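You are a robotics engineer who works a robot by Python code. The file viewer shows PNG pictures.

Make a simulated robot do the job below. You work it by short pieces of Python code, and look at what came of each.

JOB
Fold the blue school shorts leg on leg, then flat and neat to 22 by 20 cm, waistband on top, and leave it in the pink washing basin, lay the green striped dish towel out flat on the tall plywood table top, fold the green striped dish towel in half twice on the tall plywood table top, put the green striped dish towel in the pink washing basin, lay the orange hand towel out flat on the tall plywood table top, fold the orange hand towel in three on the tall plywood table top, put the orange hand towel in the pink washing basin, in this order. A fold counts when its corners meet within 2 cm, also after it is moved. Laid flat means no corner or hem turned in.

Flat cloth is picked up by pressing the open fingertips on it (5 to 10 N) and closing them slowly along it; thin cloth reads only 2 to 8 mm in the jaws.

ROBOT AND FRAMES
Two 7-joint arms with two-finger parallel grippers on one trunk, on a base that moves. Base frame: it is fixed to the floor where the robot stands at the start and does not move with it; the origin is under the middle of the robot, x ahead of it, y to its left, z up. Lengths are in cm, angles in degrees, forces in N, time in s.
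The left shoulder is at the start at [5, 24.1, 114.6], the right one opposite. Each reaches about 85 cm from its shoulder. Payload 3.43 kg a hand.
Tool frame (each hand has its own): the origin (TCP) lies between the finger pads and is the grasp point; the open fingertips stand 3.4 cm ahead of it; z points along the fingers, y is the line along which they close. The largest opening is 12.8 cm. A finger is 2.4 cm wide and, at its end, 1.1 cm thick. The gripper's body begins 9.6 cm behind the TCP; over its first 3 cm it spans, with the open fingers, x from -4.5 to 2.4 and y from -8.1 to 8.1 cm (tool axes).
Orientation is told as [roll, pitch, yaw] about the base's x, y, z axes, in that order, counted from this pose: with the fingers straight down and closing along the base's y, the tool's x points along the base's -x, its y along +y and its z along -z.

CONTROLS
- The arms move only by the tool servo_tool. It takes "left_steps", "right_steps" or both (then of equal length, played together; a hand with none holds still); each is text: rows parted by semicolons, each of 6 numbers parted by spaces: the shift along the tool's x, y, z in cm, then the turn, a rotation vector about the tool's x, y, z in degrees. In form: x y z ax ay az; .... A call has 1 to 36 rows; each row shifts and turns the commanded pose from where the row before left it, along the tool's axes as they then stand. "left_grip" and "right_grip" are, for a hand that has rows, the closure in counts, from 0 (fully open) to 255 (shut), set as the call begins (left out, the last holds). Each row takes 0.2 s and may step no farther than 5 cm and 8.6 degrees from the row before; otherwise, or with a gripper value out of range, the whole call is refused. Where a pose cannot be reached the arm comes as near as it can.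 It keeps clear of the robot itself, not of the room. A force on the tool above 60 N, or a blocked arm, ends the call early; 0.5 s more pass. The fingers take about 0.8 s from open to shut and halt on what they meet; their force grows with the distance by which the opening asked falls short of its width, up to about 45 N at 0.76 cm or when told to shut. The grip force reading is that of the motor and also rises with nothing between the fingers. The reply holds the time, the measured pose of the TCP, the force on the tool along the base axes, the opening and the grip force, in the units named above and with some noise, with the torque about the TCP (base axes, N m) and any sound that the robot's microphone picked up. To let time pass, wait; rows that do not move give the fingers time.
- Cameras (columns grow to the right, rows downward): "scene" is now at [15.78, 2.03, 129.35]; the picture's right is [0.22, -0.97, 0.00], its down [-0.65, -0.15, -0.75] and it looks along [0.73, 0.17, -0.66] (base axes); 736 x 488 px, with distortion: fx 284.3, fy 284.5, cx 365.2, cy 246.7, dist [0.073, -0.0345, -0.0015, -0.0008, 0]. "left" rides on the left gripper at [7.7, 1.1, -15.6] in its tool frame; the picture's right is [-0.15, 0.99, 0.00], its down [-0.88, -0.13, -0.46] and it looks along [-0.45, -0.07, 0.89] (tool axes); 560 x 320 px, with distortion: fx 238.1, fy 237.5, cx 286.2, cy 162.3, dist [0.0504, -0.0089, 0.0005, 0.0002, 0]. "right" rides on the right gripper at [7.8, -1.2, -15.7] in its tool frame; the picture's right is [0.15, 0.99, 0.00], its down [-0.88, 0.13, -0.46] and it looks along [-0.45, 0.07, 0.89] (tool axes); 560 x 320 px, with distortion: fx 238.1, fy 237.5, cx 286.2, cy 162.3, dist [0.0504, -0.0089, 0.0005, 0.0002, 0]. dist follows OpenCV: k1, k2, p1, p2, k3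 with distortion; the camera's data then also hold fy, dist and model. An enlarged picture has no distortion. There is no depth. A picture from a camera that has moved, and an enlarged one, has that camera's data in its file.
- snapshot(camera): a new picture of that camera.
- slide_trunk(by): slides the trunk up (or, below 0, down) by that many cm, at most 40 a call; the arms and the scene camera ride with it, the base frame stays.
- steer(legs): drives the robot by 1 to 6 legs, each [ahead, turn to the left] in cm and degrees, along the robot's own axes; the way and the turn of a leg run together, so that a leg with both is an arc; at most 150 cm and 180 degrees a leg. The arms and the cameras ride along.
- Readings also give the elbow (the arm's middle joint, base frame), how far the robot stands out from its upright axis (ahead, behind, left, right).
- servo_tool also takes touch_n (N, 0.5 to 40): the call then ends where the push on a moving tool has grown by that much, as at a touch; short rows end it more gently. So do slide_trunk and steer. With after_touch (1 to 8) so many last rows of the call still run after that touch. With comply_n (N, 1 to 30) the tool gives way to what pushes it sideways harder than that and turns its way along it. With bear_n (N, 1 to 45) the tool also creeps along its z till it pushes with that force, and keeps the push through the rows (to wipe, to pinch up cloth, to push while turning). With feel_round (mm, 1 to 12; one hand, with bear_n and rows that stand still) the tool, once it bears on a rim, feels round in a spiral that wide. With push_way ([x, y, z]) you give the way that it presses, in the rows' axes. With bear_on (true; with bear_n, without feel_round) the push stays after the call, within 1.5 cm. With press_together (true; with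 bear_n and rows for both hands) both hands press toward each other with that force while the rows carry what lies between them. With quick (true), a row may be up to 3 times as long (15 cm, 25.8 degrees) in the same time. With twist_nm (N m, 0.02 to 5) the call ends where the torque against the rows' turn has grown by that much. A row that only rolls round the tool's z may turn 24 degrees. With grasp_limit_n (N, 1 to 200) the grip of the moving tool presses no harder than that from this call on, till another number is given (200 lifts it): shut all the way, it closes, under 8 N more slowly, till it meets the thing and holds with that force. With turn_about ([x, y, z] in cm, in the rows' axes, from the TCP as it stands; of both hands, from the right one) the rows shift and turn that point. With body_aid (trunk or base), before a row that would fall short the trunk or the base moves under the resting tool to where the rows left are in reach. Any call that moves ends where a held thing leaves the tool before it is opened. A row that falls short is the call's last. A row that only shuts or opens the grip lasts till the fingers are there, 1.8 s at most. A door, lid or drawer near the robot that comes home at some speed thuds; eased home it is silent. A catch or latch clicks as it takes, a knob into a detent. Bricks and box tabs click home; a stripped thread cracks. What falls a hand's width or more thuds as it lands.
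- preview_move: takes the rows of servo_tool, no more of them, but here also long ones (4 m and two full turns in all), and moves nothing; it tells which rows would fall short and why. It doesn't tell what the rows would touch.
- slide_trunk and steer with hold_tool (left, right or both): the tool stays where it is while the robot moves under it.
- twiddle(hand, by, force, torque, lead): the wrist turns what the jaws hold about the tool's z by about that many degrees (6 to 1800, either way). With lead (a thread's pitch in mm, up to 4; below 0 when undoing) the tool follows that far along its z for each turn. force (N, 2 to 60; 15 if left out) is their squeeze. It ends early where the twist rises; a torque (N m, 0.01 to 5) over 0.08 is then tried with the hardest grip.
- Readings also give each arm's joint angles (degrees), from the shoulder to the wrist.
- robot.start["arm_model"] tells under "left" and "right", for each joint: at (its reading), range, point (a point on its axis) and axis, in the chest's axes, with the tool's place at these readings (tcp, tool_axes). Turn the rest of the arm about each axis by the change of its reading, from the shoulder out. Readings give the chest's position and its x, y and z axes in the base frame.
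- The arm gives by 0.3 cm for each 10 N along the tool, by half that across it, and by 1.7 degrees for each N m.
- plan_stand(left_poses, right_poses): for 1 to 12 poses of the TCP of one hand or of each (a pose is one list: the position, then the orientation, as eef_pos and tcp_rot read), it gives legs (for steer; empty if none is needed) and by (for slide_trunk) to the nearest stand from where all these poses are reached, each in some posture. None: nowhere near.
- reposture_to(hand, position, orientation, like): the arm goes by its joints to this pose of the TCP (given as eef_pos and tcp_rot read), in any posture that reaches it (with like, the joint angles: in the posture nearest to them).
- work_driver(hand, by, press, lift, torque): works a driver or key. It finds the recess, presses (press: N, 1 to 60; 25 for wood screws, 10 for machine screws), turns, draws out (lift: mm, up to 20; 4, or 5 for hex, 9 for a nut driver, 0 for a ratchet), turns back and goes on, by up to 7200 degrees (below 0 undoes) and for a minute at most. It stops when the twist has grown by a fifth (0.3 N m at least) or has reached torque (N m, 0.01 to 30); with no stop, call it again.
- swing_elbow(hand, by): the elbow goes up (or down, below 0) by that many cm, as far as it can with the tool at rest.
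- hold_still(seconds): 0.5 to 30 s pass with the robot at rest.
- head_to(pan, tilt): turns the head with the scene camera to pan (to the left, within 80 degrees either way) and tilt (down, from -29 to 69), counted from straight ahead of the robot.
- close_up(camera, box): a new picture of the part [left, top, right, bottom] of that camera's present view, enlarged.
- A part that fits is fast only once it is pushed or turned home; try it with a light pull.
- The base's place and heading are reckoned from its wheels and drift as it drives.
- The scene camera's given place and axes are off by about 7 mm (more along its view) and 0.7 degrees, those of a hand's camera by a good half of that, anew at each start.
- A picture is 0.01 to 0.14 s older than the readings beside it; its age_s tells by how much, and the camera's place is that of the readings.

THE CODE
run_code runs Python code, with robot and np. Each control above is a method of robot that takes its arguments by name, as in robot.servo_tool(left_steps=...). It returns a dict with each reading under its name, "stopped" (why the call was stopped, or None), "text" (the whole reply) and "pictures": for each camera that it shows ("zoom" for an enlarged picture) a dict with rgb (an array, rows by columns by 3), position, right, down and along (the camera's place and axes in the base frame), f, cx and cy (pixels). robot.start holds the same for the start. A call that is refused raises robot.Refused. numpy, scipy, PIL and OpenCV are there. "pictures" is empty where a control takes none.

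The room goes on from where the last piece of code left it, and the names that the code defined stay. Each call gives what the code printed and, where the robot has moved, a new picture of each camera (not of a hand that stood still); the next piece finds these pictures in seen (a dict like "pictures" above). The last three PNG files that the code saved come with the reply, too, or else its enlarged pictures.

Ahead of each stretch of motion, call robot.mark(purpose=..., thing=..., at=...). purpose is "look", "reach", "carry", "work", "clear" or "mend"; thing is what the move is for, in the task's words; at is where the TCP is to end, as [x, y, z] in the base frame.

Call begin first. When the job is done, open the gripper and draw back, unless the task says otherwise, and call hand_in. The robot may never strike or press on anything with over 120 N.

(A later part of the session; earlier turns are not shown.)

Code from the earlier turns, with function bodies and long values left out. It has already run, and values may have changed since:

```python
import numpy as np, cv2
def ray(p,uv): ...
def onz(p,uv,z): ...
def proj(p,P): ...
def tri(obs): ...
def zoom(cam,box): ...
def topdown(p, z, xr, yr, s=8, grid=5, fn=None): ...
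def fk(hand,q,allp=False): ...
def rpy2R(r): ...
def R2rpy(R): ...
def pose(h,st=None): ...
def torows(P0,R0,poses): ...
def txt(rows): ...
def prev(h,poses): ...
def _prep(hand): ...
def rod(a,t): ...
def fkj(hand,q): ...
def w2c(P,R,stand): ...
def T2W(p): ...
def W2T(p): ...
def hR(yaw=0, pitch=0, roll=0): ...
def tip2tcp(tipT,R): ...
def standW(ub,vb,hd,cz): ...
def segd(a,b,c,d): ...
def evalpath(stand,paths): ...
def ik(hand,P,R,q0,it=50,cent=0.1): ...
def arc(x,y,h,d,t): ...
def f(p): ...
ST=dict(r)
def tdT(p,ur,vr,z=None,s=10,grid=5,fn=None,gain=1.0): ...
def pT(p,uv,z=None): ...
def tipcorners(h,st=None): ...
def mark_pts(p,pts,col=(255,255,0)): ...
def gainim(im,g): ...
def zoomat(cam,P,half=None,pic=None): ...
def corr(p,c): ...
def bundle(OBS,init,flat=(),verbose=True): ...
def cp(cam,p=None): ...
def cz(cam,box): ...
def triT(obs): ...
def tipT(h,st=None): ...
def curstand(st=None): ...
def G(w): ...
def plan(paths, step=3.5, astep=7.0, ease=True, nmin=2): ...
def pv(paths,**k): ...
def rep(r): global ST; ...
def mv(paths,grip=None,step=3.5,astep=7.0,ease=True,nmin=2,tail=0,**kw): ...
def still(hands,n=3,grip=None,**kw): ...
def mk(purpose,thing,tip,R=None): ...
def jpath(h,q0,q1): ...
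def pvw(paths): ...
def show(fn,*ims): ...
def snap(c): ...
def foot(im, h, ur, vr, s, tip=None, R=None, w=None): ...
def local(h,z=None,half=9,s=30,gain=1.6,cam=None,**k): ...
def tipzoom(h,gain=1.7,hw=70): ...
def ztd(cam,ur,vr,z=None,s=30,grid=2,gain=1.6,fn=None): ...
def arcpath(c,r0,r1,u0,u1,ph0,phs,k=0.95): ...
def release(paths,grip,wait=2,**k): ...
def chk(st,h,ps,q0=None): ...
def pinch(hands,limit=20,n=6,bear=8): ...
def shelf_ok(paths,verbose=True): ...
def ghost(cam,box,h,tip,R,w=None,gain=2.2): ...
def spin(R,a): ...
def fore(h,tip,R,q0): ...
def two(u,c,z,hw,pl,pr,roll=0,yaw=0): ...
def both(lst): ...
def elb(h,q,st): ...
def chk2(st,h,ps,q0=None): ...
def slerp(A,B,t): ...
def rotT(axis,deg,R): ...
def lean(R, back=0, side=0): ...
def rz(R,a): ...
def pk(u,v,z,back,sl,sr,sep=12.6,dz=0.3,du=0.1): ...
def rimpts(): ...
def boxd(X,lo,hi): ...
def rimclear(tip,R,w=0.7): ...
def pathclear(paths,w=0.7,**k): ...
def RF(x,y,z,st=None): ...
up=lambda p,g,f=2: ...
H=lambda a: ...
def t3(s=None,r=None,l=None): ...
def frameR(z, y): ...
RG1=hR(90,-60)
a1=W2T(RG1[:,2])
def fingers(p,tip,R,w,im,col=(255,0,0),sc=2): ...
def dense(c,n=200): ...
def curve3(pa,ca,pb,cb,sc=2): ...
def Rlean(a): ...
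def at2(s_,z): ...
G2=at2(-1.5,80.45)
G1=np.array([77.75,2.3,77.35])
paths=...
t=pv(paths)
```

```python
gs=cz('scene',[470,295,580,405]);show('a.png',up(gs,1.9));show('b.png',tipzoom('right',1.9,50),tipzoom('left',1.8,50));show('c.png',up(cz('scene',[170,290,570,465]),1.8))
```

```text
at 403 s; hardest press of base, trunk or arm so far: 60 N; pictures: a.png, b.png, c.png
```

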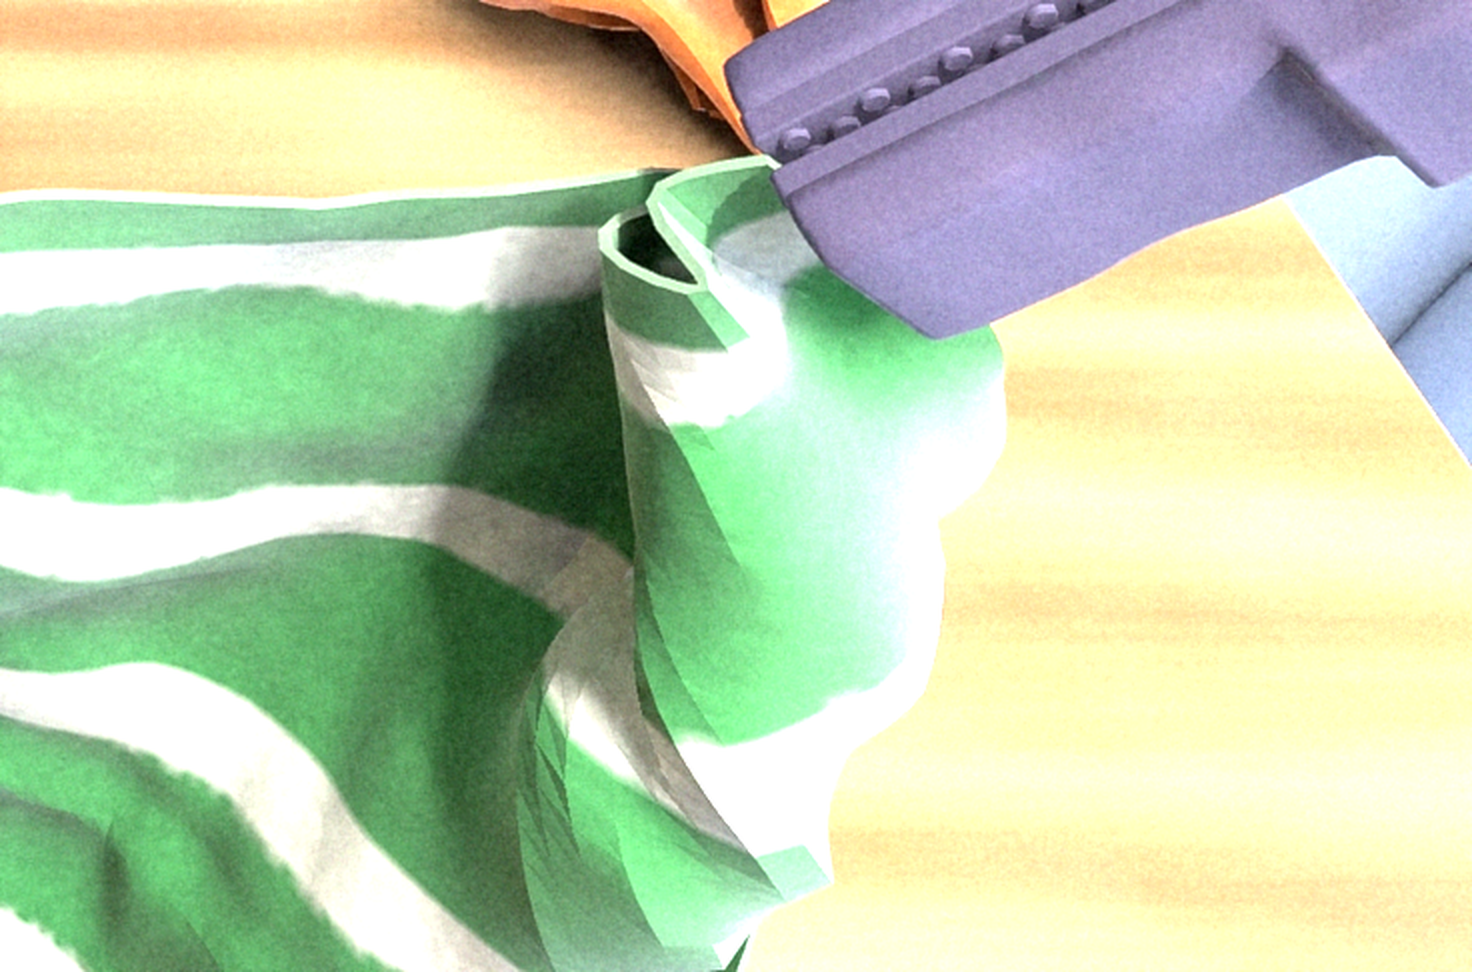

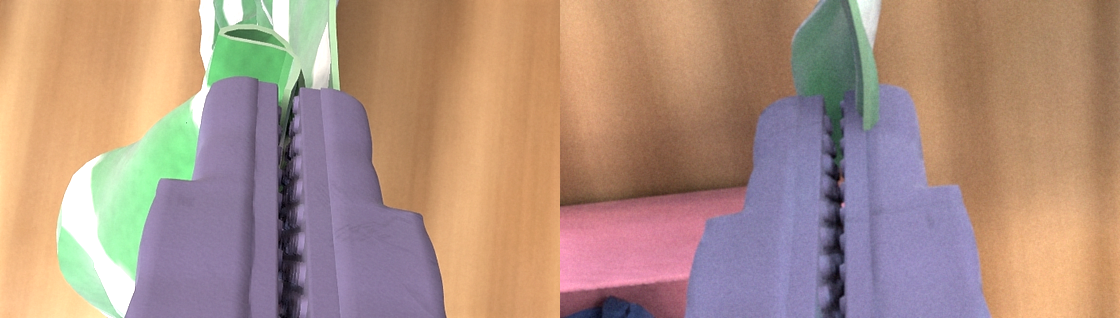

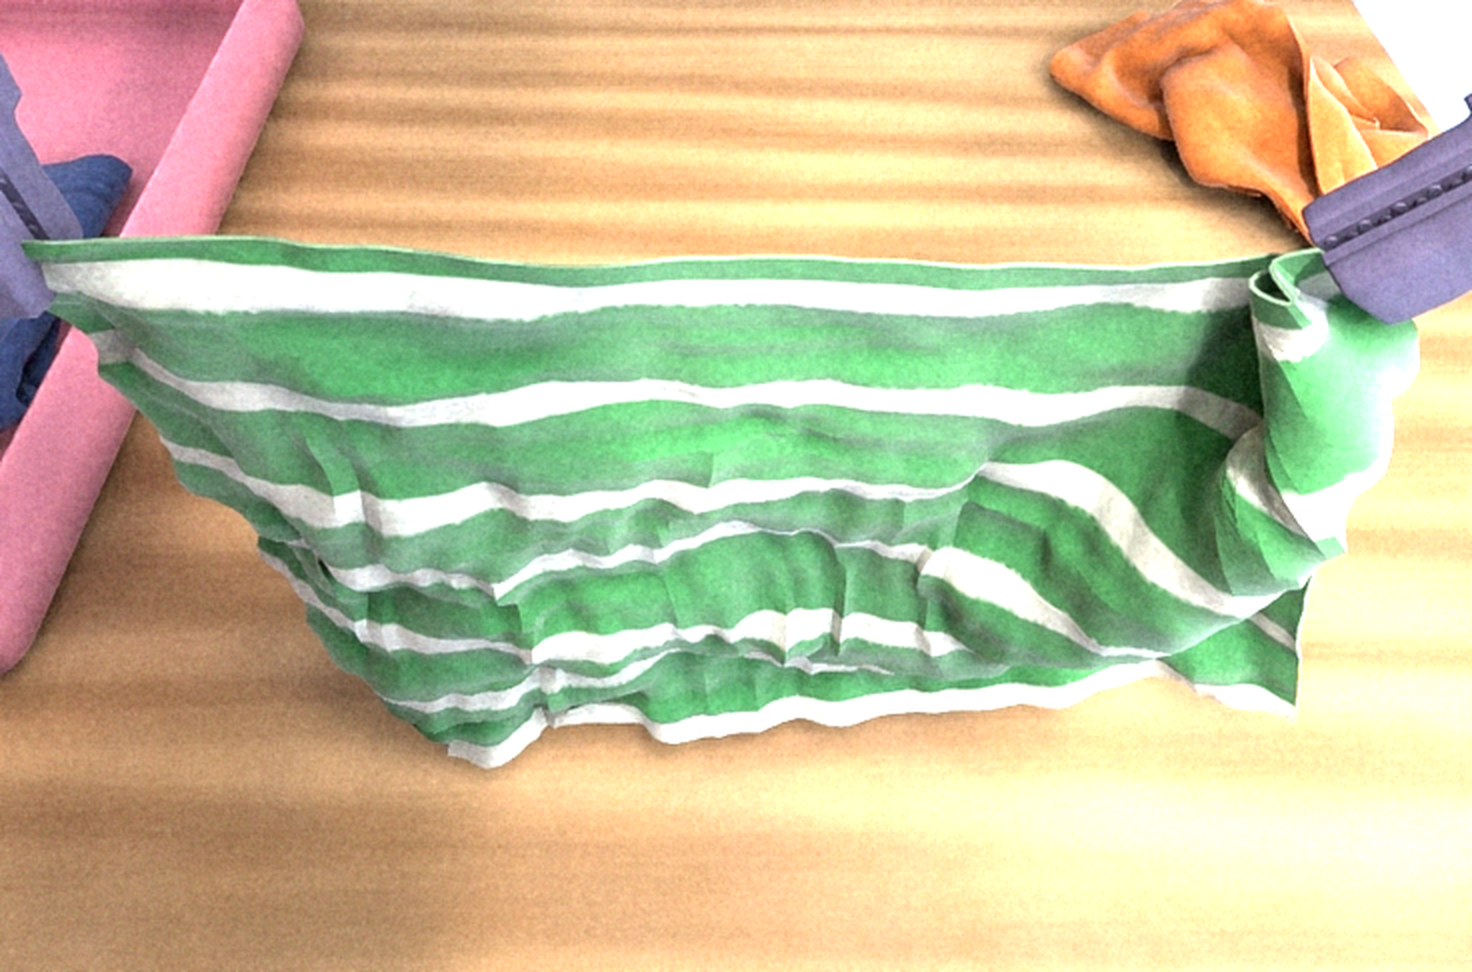

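```python
paths={'left':[((65,48,108),hR(90,0))],'right':[((65,8,108),hR(-90,-42))]}
t=pv(paths);print(t)
mk('work','green striped dish towel',(65,8,108),hR(-90,-42))
mv(paths,step=1.0,ease=False,touch_n=5)
show('c.png',up(cz('scene',[120,290,640,475]),1.8))
```

```text
3 rows: every row is in reach
t=403.9 stop=stopped in row 2 (right hand): the force on the tool changed by as much as was asked; the commanded pose now lies on the row's line, as far along as the tool got
  L tip [ 64.87  45.42 107.95] w=0.20 gf=26.7 F=[-0.3 -2.4 -0.7] q=[119  52 -78 124 -54 107  -5]
  R tip [ 64.97  12.33 107.91] w=0.20 gf=25.9 F=[-3.2  0.1 -1.2] q=[122  71 -97 122 -42  73 -43]
  * left joints allow a turn about the tool's z of: [170.0, -200.0]
  * right joints allow a turn about the tool's z of: [230.0, -130.0]
  * hardest press of base, trunk or arm so far: 60 N
  * stops so far: 2
  * stopped in row 2 (right hand): the force on the tool changed by as much as was asked; the commanded pose now lies on the row's line, as far along as the tool got
at 404 s; hardest press of base, trunk or arm so far: 60 N; pictures: scene, right, left, c.png
```

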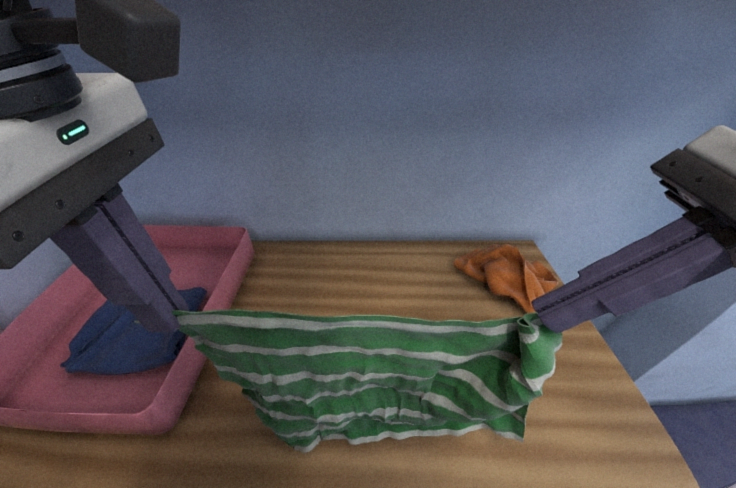

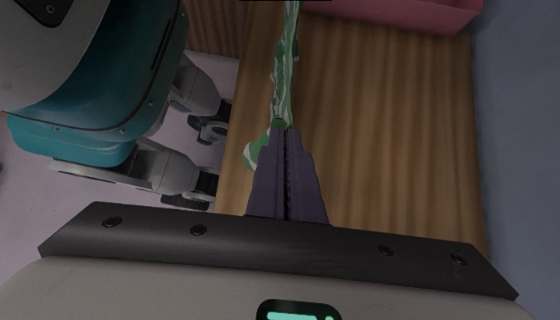

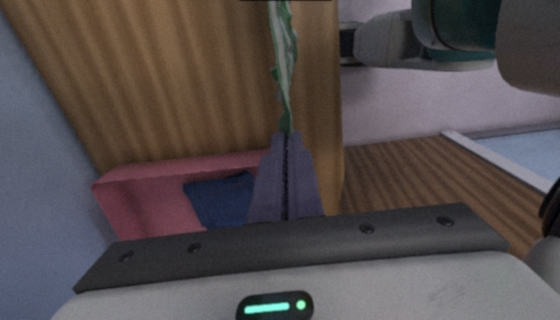

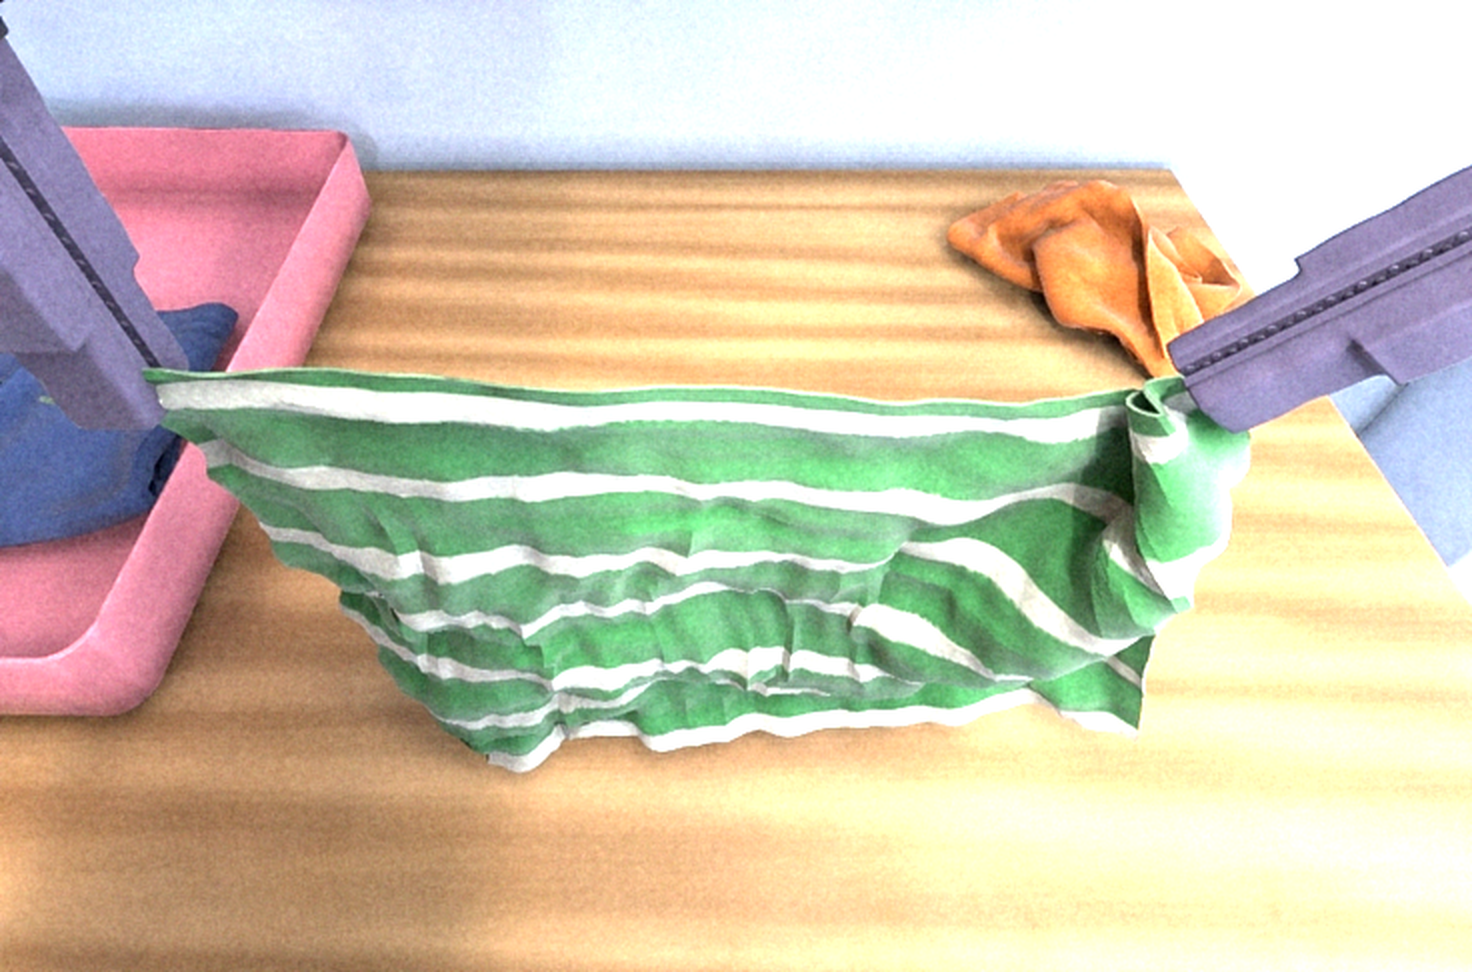

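```python
mk('mend','green striped dish towel',(65,8,108),hR(-90,-42))
still(['left'],n=1,grip={'left':0},grasp_limit_n=40)
still(['right'],n=2,grip={'right':0},grasp_limit_n=6)
mv({'right':[((65,9,107.9),hR(-90,-32))]},step=0.7,astep=3,ease=False,touch_n=14)
show('c.png',up(cz('scene',[120,290,640,475]),1.8));show('b.png',tipzoom('right',1.9,50),tipzoom('left',1.8,50))
```

```text
t=404.7 stop=None
  L tip [ 64.86  45.43 107.94] w=0.20 gf=44.9 F=[-0.3 -2.  -0.7] q=[119  52 -78 124 -54 107  -5]
  R tip [ 64.98  12.33 107.91] w=0.20 gf=26.6 F=[-3.2  0.1 -1.2] q=[122  71 -97 122 -42  73 -43]
  * left joints allow a turn about the tool's z of: [170.0, -200.0]
  * hardest press of base, trunk or arm so far: 60 N
  * stops so far: 2
t=405.6 stop=None
  L tip [ 64.86  45.47 107.93] w=0.20 gf=45.1 F=[-0.3 -1.1 -0.5] q=[119  52 -78 124 -54 107  -5]
  R tip [ 64.97  12.29 107.9 ] w=0.25 gf=6.9 F=[-2.6 -0.2 -1.1] q=[122  71 -97 122 -42  74 -43]
  * right joints allow a turn about the tool's z of: [230.0, -130.0]
  * hardest press of base, trunk or arm so far: 60 N
  * stops so far: 2
t=407.6 stop=None
  L tip [ 64.85  45.5  107.95] w=0.20 gf=44.6 F=[-0.7  0.3 -0.5] q=[119  52 -78 124 -54 107  -5]
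  R tip [ 65.05   8.87 107.93] w=0.20 gf=5.1 F=[-1.5 -2.4  0.6] q=[124  70 -96 119 -45  82 -41]
  * right joints allow a turn about the tool's z of: [230.0, -130.0]
  * hardest press of base, trunk or arm so far: 60 N
  * stops so far: 2
at 409 s; hardest press of base, trunk or arm so far: 60 N; pictures: scene, right, c.png, b.png
```

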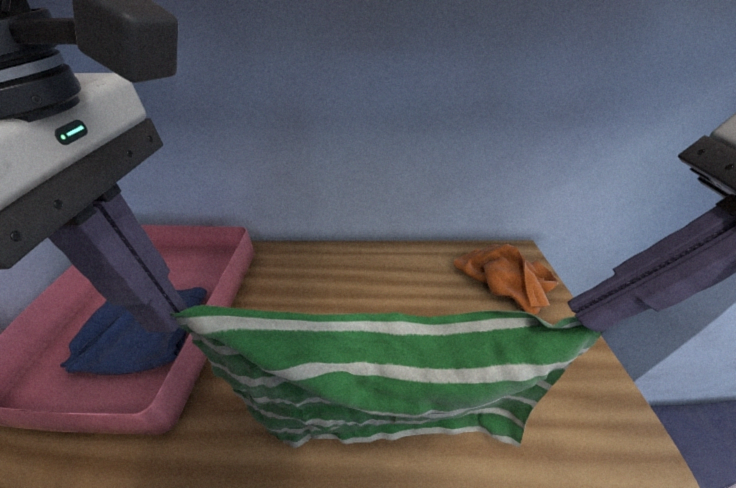

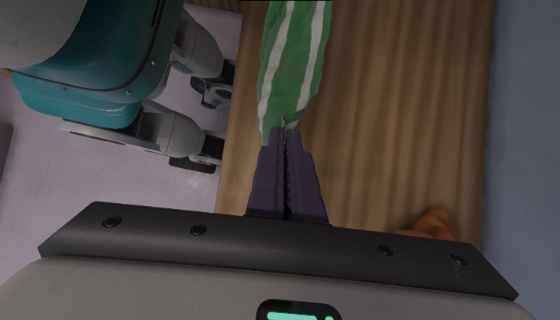

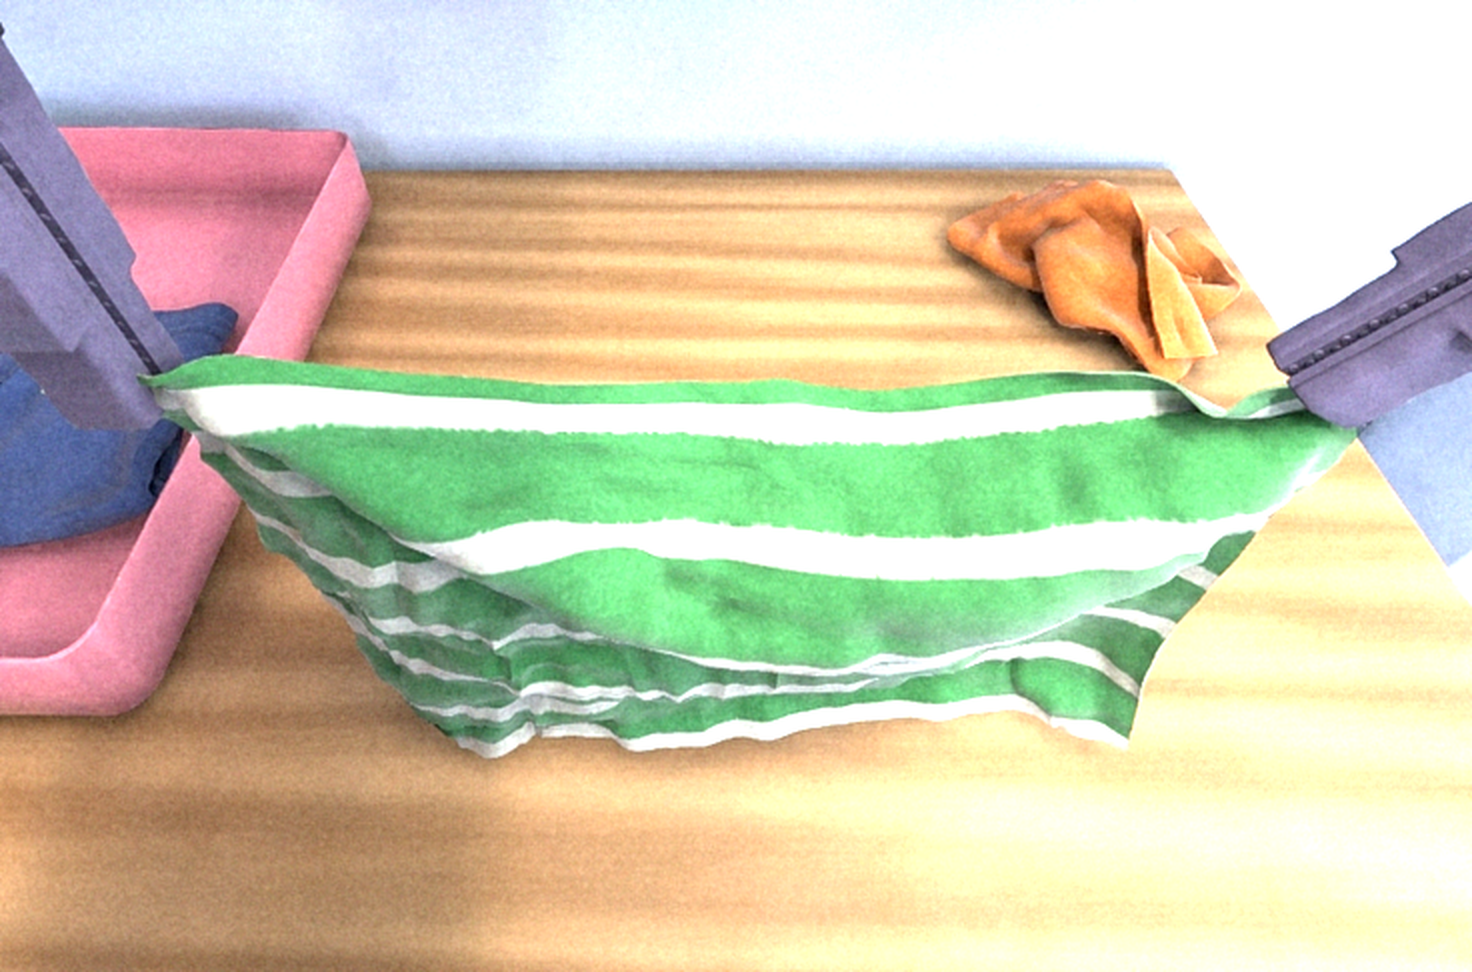

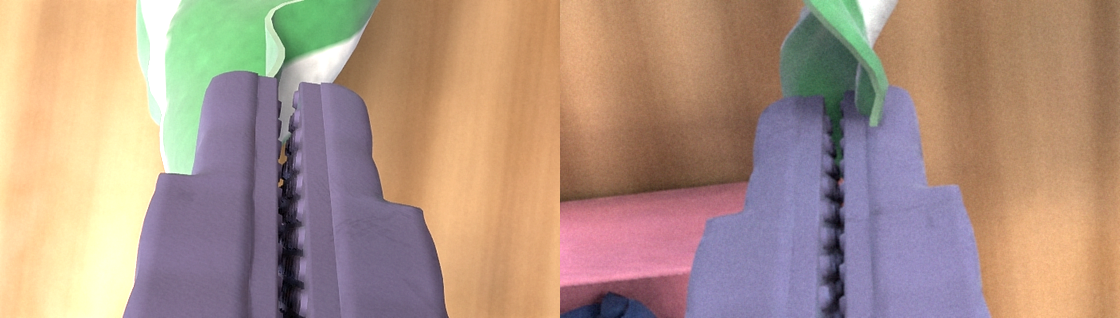

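```python
still(['right'],n=1,grip={'right':0},grasp_limit_n=35)
mk('work','green striped dish towel',(65,50,108),hR(90,0))
mv({'left':[((65,50.5,108),hR(90,0))],'right':[((65,7.5,108),hR(-90,-40))]},step=0.8,astep=3,ease=False,touch_n=5)
show('c.png',up(cz('scene',[100,290,660,480]),1.8));show('b.png',tipzoom('right',1.9,50),tipzoom('left',1.8,50))
print(np.linalg.norm(tipT('left')-tipT('right')))
```

```text
t=409.7 stop=None
  L tip [ 64.87  45.52 107.94] w=0.20 gf=44.5 F=[-0.6  0.5 -0.5] q=[119  52 -78 124 -54 107  -5]
  R tip [ 65.03   8.91 107.9 ] w=0.17 gf=45.2 F=[-1.5 -2.4  0.6] q=[124  70 -96 119 -45  82 -41]
  * right joints allow a turn about the tool's z of: [230.0, -130.0]
  * hardest press of base, trunk or arm so far: 60 N
  * stops so far: 2
t=412.6 stop=stopped in row 7 (right hand): the force on the tool changed by as much as was asked; the commanded pose now lies on the row's line, as far along as the tool got
  L tip [ 64.98  49.9  108.06] w=0.20 gf=45.1 F=[ 0.  -3.6 -0.7] q=[118  60 -76 125 -55 111 -11]
  R tip [ 65.02   7.88 108.05] w=0.17 gf=44.6 F=[-1.2  1.1 -3.7] q=[121  76 -96 118 -42  81 -48]
  * left joints allow a turn about the tool's z of: [160.0, -190.0]
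  * right joints allow a turn about the tool's z of: [230.0, -130.0]
  * hardest press of base, trunk or arm so far: 60 N
  * stops so far: 2
  * stopped in row 7 (right hand): the force on the tool changed by as much as was asked; the commanded pose now lies on the row's line, as far along as the tool got
42.02002022845776
at 413 s; hardest press of base, trunk or arm so far: 60 N; pictures: scene, right, left, c.png, b.png
```

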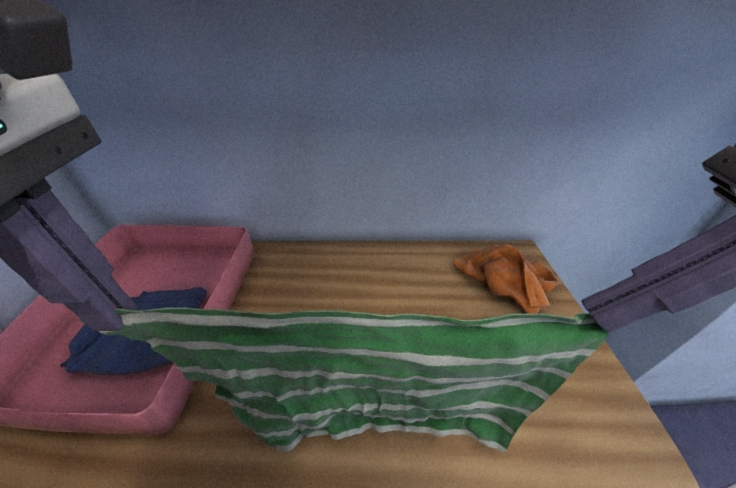

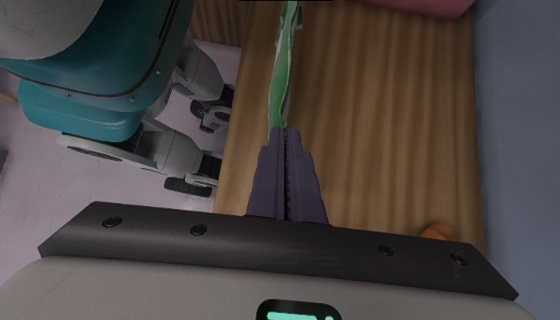

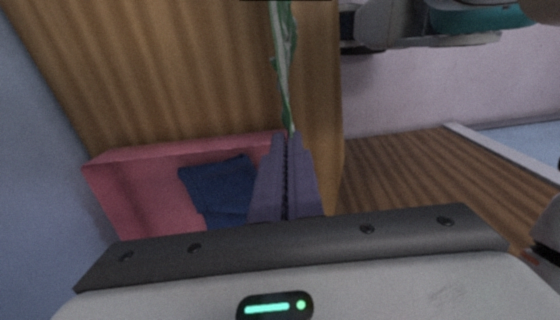

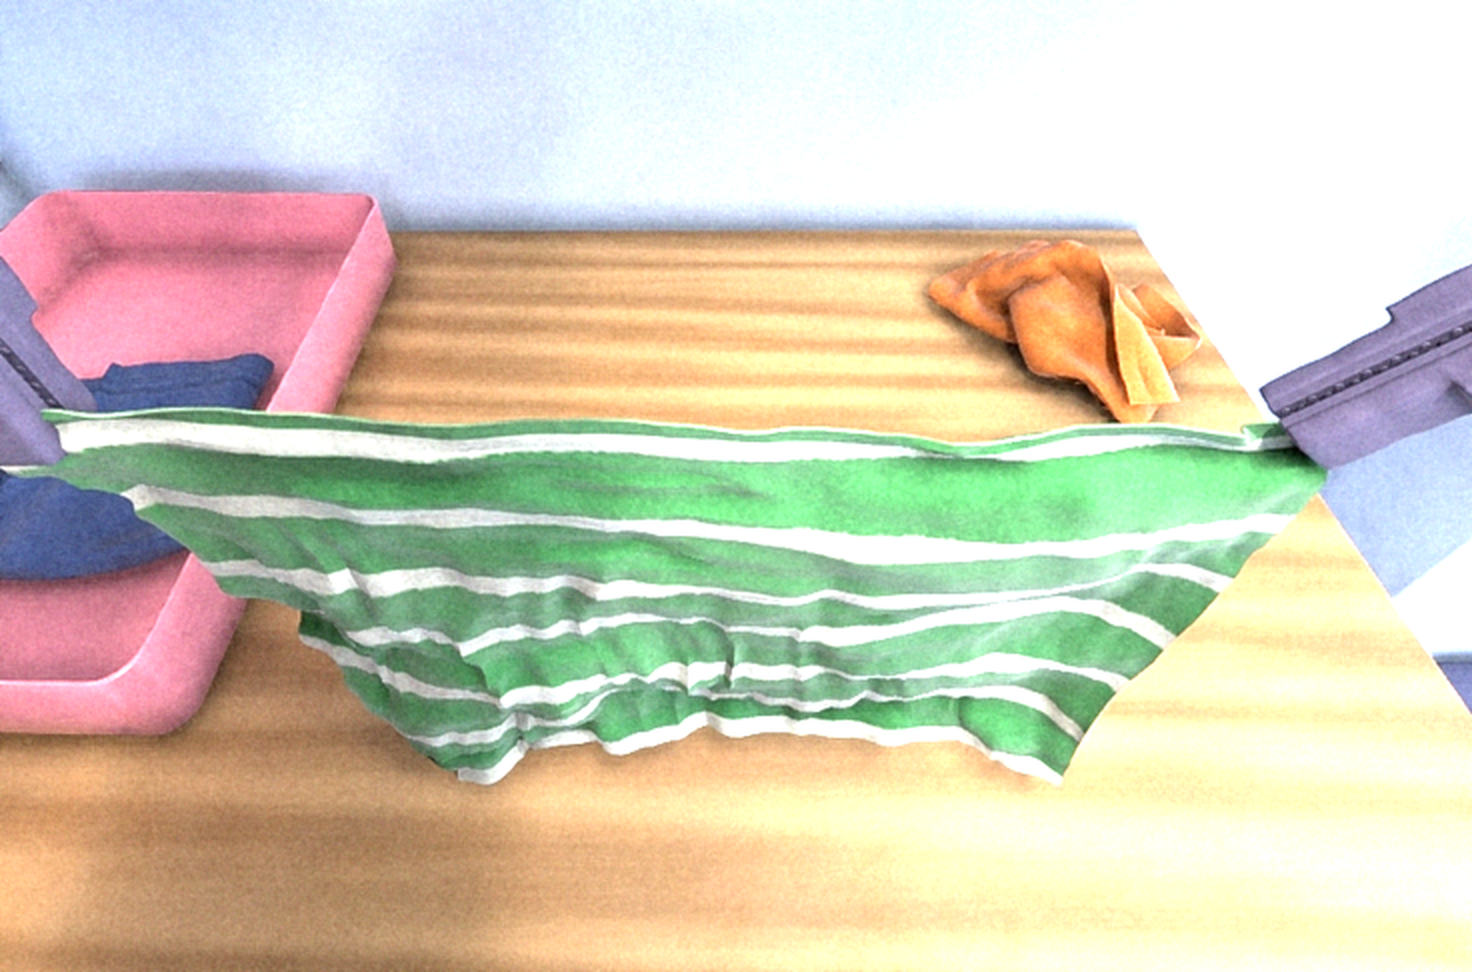

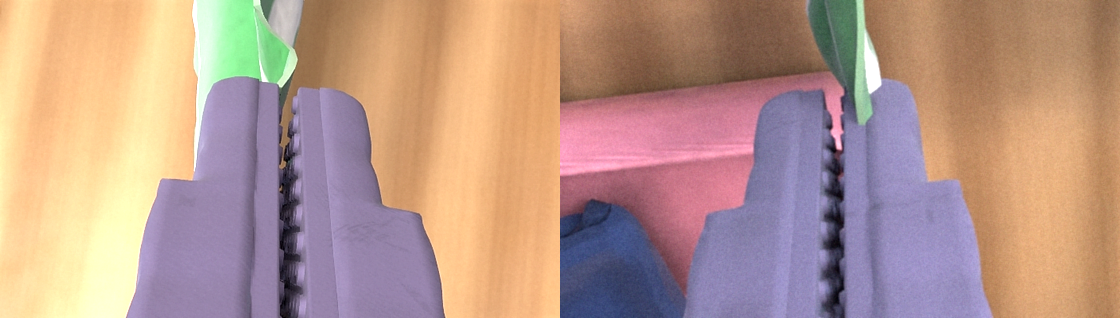

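```python
p=snap('scene')
def onu(p,uv,u):
    a=pT(p,uv,80)[0];b=pT(p,uv,100)[0];t_=(u-a[0])/(b[0]-a[0]);return (a+t_*(b-a)).round(1)
for uv in ((275,447),(508,450),(372,430)): print(uv,[onu(p,uv,u) for u in (63,65,67)])
def tw(u,z,back,c=29.5,half=20.65,sl=0,sr=-38): 
    return ((u,c+half,z),lean(hR(90),back,sl)),((u,c-half,z),lean(hR(-90),back,sr))
st=standW(33.55,28.7,-5.2,114.4)
L_=[tw(58,108,-8),tw(51,106,-22),tw(51,96,-28),tw(54,88,-28),tw(62,82,-25),tw(72,79.5,-22),tw(90,78,-8)]
chk2(st,'left',[a for a,b in L_]);chk2(st,'right',[b for a,b in L_])
print(pv(both(L_)))
```

```text
(275, 447) [array([63. , 41.6, 78.2]), array([65. , 43.6, 70.4]), array([67. , 45.5, 62.7])]
(508, 450) [array([63. ,  5.7, 75.7]), array([65. ,  2.3, 67.6]), array([67. , -1.2, 59.4])]
(372, 430) [array([63. , 27.2, 84.9]), array([65. , 27. , 78.1]), array([67. , 26.8, 71.3])]
   l [ 58.   50.2 108. ] err 0.0/0.0 [137  63 -93 130 -40 106 -10] elbow [ 54.  78. 126.] wrist [ 62.  50. 135.]
   l [ 51.   50.2 106. ] err 0.0/0.0 [132  66 -93 136 -30 104  -6] elbow [ 54.  79. 124.] wrist [ 61.  50. 131.]
   l [51.  50.2 96. ] err 0.0/0.0 [ 113   68 -101  142  -49   96  -11] elbow [ 56.  79. 119.] wrist [ 64.  50. 120.]
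   l [54.  50.2 88. ] err 0.0/0.0 [  96   66 -103  137  -67   91  -16] elbow [ 57.  79. 115.] wrist [ 67.  50. 112.]
   l [62.  50.2 82. ] err 0.0/0.0 [  87   60 -102  121  -76   88  -26] elbow [ 60.  76. 113.] wrist [ 73.  50. 106.]
   l [72.  50.2 79.5] err 0.0/0.0 [  86   50 -102   99  -77   88  -37] elbow [ 64.  73. 112.] wrist [ 82.  50. 105.]
   l [90.  50.2 78. ] err 0.0/0.0 [ 84  34 -98  64 -85  84 -56] elbow [ 69.  65. 111.] wrist [ 94.  50. 105.]
   r [ 58.    8.9 108. ] err 0.0/0.0 [116  80 -86 126 -37  86 -37] elbow [ 40. -26. 118.] wrist [ 61.  -8. 129.]
   r [ 51.    8.9 106. ] err 0.0/0.0 [109  85 -83 133 -31  90 -30] elbow [ 38. -27. 116.] wrist [ 59.  -8. 126.]
   r [51.   8.9 96. ] err 0.0/0.0 [ 90  86 -89 134 -44  82 -40] elbow [ 38. -27. 114.] wrist [ 61.  -8. 115.]
   r [54.   8.9 88. ] err 0.0/0.0 [ 74  79 -89 126 -54  75 -48] elbow [ 41. -26. 112.] wrist [ 64.  -8. 107.]
   r [62.   8.9 82. ] err 0.0/0.0 [ 67  66 -87 108 -58  73 -56] elbow [ 47. -24. 109.] wrist [ 71.  -8. 101.]
   r [72.   8.9 79.5] err 0.0/0.0 [ 68  51 -86  85 -58  77 -64] elbow [ 54. -20. 107.] wrist [80. -8. 99.]
   r [90.   8.9 78. ] err 0.0/0.0 [ 73  22 -83  31 -60  84 -90] elbow [ 64.  -8. 106.] wrist [93. -8. 99.]
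22 rows: every row is in reach
at 413 s; hardest press of base, trunk or arm so far: 60 N; pictures: scene
```

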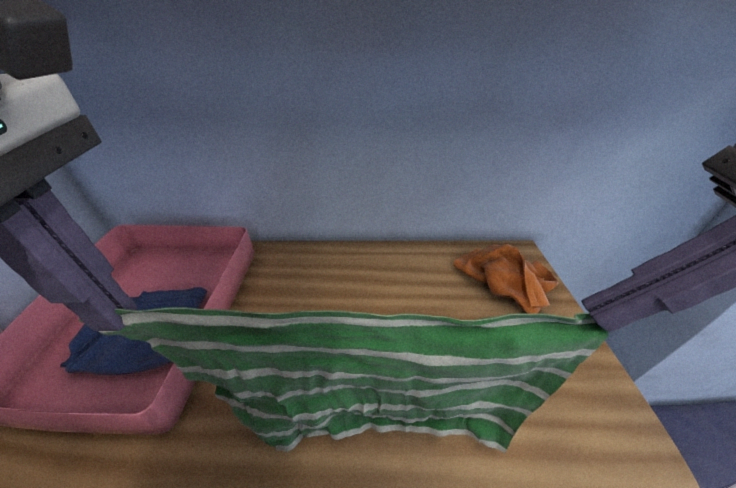

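```python
paths=both([tw(62,112,-4),tw(55,112,-18),tw(51,110,-26)])
t=pv(paths);print(t,shelf_ok(paths))
if 'short' not in t:
    mk('work','green striped dish towel',(51,50.2,110),paths['left'][-1][1])
    mv(paths,step=3.0)
    pl,pr_=snap('left'),snap('right');show('b.png',gainim(pl['rgb'],1.6),gainim(pr_['rgb'],1.8))
```

```text
highest point under the shelf: 130.7
6 rows: every row is in reach True
t=414.7 stop=None
  L tip [ 50.99  50.18 110.1 ] w=0.20 gf=44.9 F=[ 1.8  0.1 -0.4] q=[127  62 -85 129 -24 110  -2]
  R tip [ 50.97   8.8  109.96] w=0.17 gf=45.6 F=[-0.9  0.   0. ] q=[125  80 -95 128 -24  93 -26]
  * left joints allow a turn about the tool's z of: [180.0, -190.0]
  * right joints allow a turn about the tool's z of: [200.0, -150.0]
  * hardest press of base, trunk or arm so far: 60 N
  * stops so far: 2
at 416 s; hardest press of base, trunk or arm so far: 60 N; pictures: scene, right, left, b.png
```

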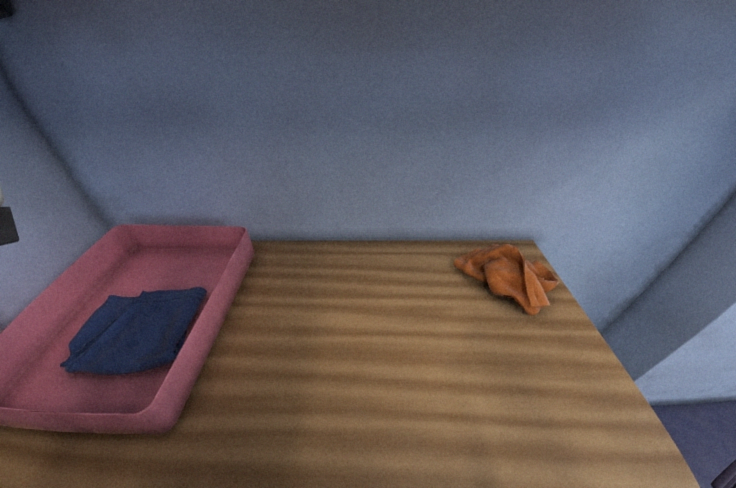

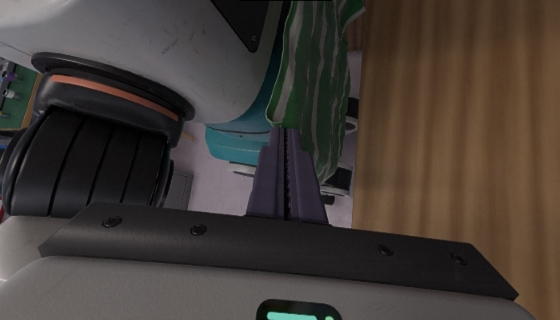

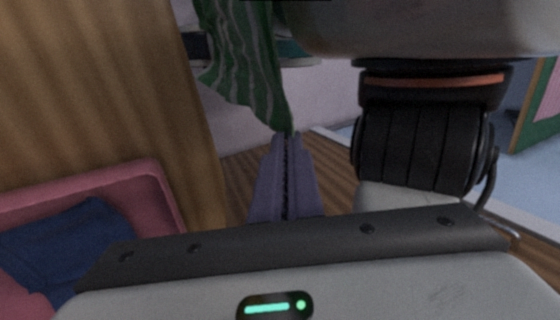

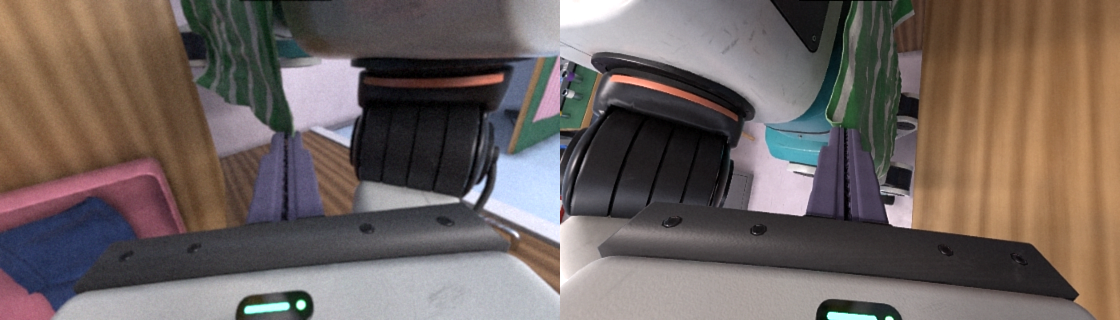

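```python
paths=both([tw(51,98,-28),tw(52,90,-30),tw(56,83.5,-28),tw(64,80,-25),tw(80,79,-18,sr=-32)])
t=pv(paths);print(t)
if 'short' not in t:
    mk('work','green striped dish towel',(80,50.2,79),paths['left'][-1][1])
    mv(paths,step=3.0)
    show('a.png',ztd('scene',(50,90),(0,58),s=20,grid=2,gain=1.6,z=76.2))
```

```text
17 rows: every row is in reach
t=422.7 stop=None
  L tip [80.12 49.97 79.01] w=0.20 gf=44.9 F=[-0.4  0.9 -2.4] q=[  88   42 -106   82  -76   86  -47]
  R tip [80.05  8.9  79.03] w=0.17 gf=45.0 F=[-2.7 -2.4  0.8] q=[  86   36 -111   65  -45   73  -74]
  * left joints allow a turn about the tool's z of: [120.0, -230.0]
  * right joints allow a turn about the tool's z of: [260.0, -100.0]
  * hardest press of base, trunk or arm so far: 60 N
  * stops so far: 2
at 423 s; hardest press of base, trunk or arm so far: 60 N; pictures: scene, right, left, a.png
```

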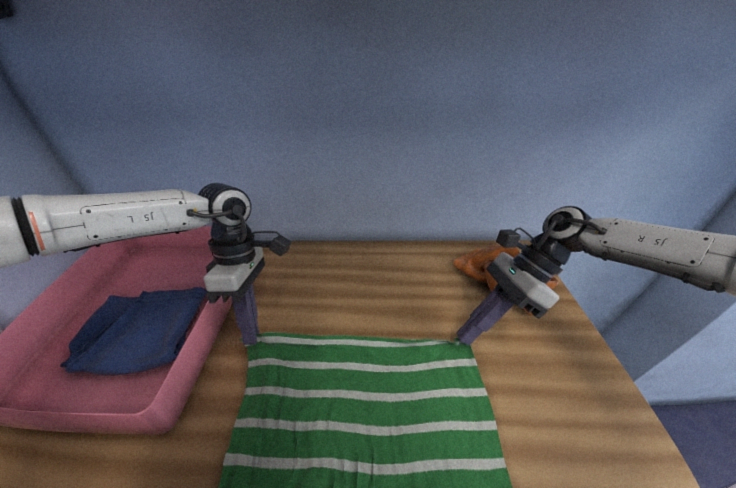

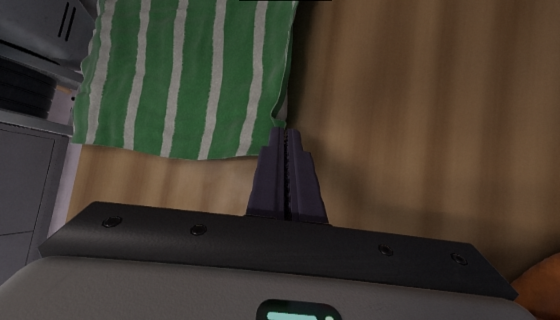

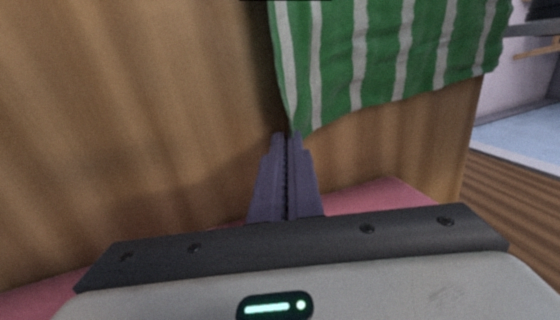

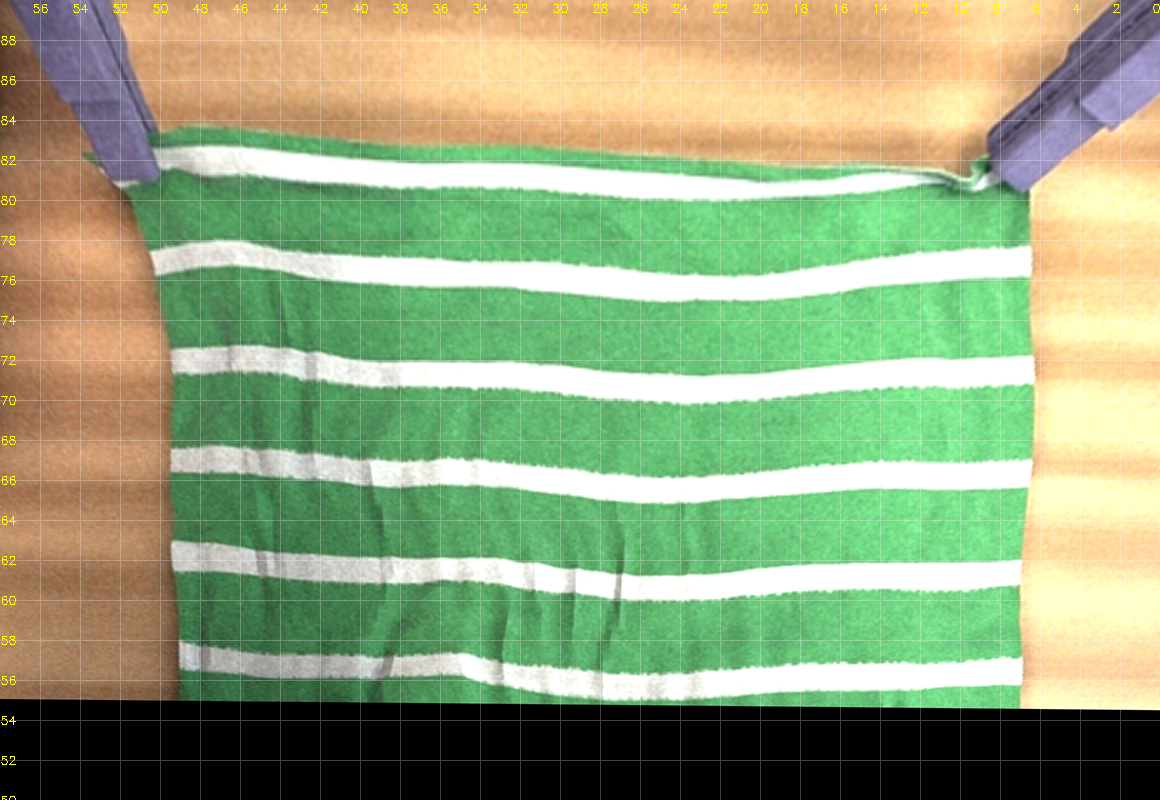

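```python
paths=both([tw(85,78.4,-12,sr=-30,half=20.7),tw(89.6,77.5,-5,sr=-28,half=20.8)])
t=pv(paths);print(t)
if 'short' not in t:
    mk('work','green striped dish towel',(89.6,50.3,77.5),paths['left'][-1][1])
    mv(paths,step=2.5)
    show('a.png',ztd('scene',(55,98),(0,58),s=20,grid=2,gain=1.6,z=76.2))
    show('b.png',gainim(zoom('scene',[240,280,300,325])['rgb'],2.0),gainim(zoom('scene',[420,280,480,325])['rgb'],2.0))
```

```text
4 rows: every row is in reach
t=424.7 stop=None
  L tip [89.66 50.32 77.54] w=0.20 gf=44.9 F=[-1.8 -0.3  0.3] q=[  87   36 -105   70  -83   78  -52]
  R tip [89.56  8.77 77.54] w=0.17 gf=44.8 F=[-2.7 -0.7 -1.1] q=[  84   25 -110   47  -47   70  -84]
  * left joints allow a turn about the tool's z of: [120.0, -220.0]
  * right joints allow a turn about the tool's z of: [270.0, -90.0]
  * hardest press of base, trunk or arm so far: 60 N
  * stops so far: 2
at 425 s; hardest press of base, trunk or arm so far: 60 N; pictures: scene, right, left, a.png, b.png
```

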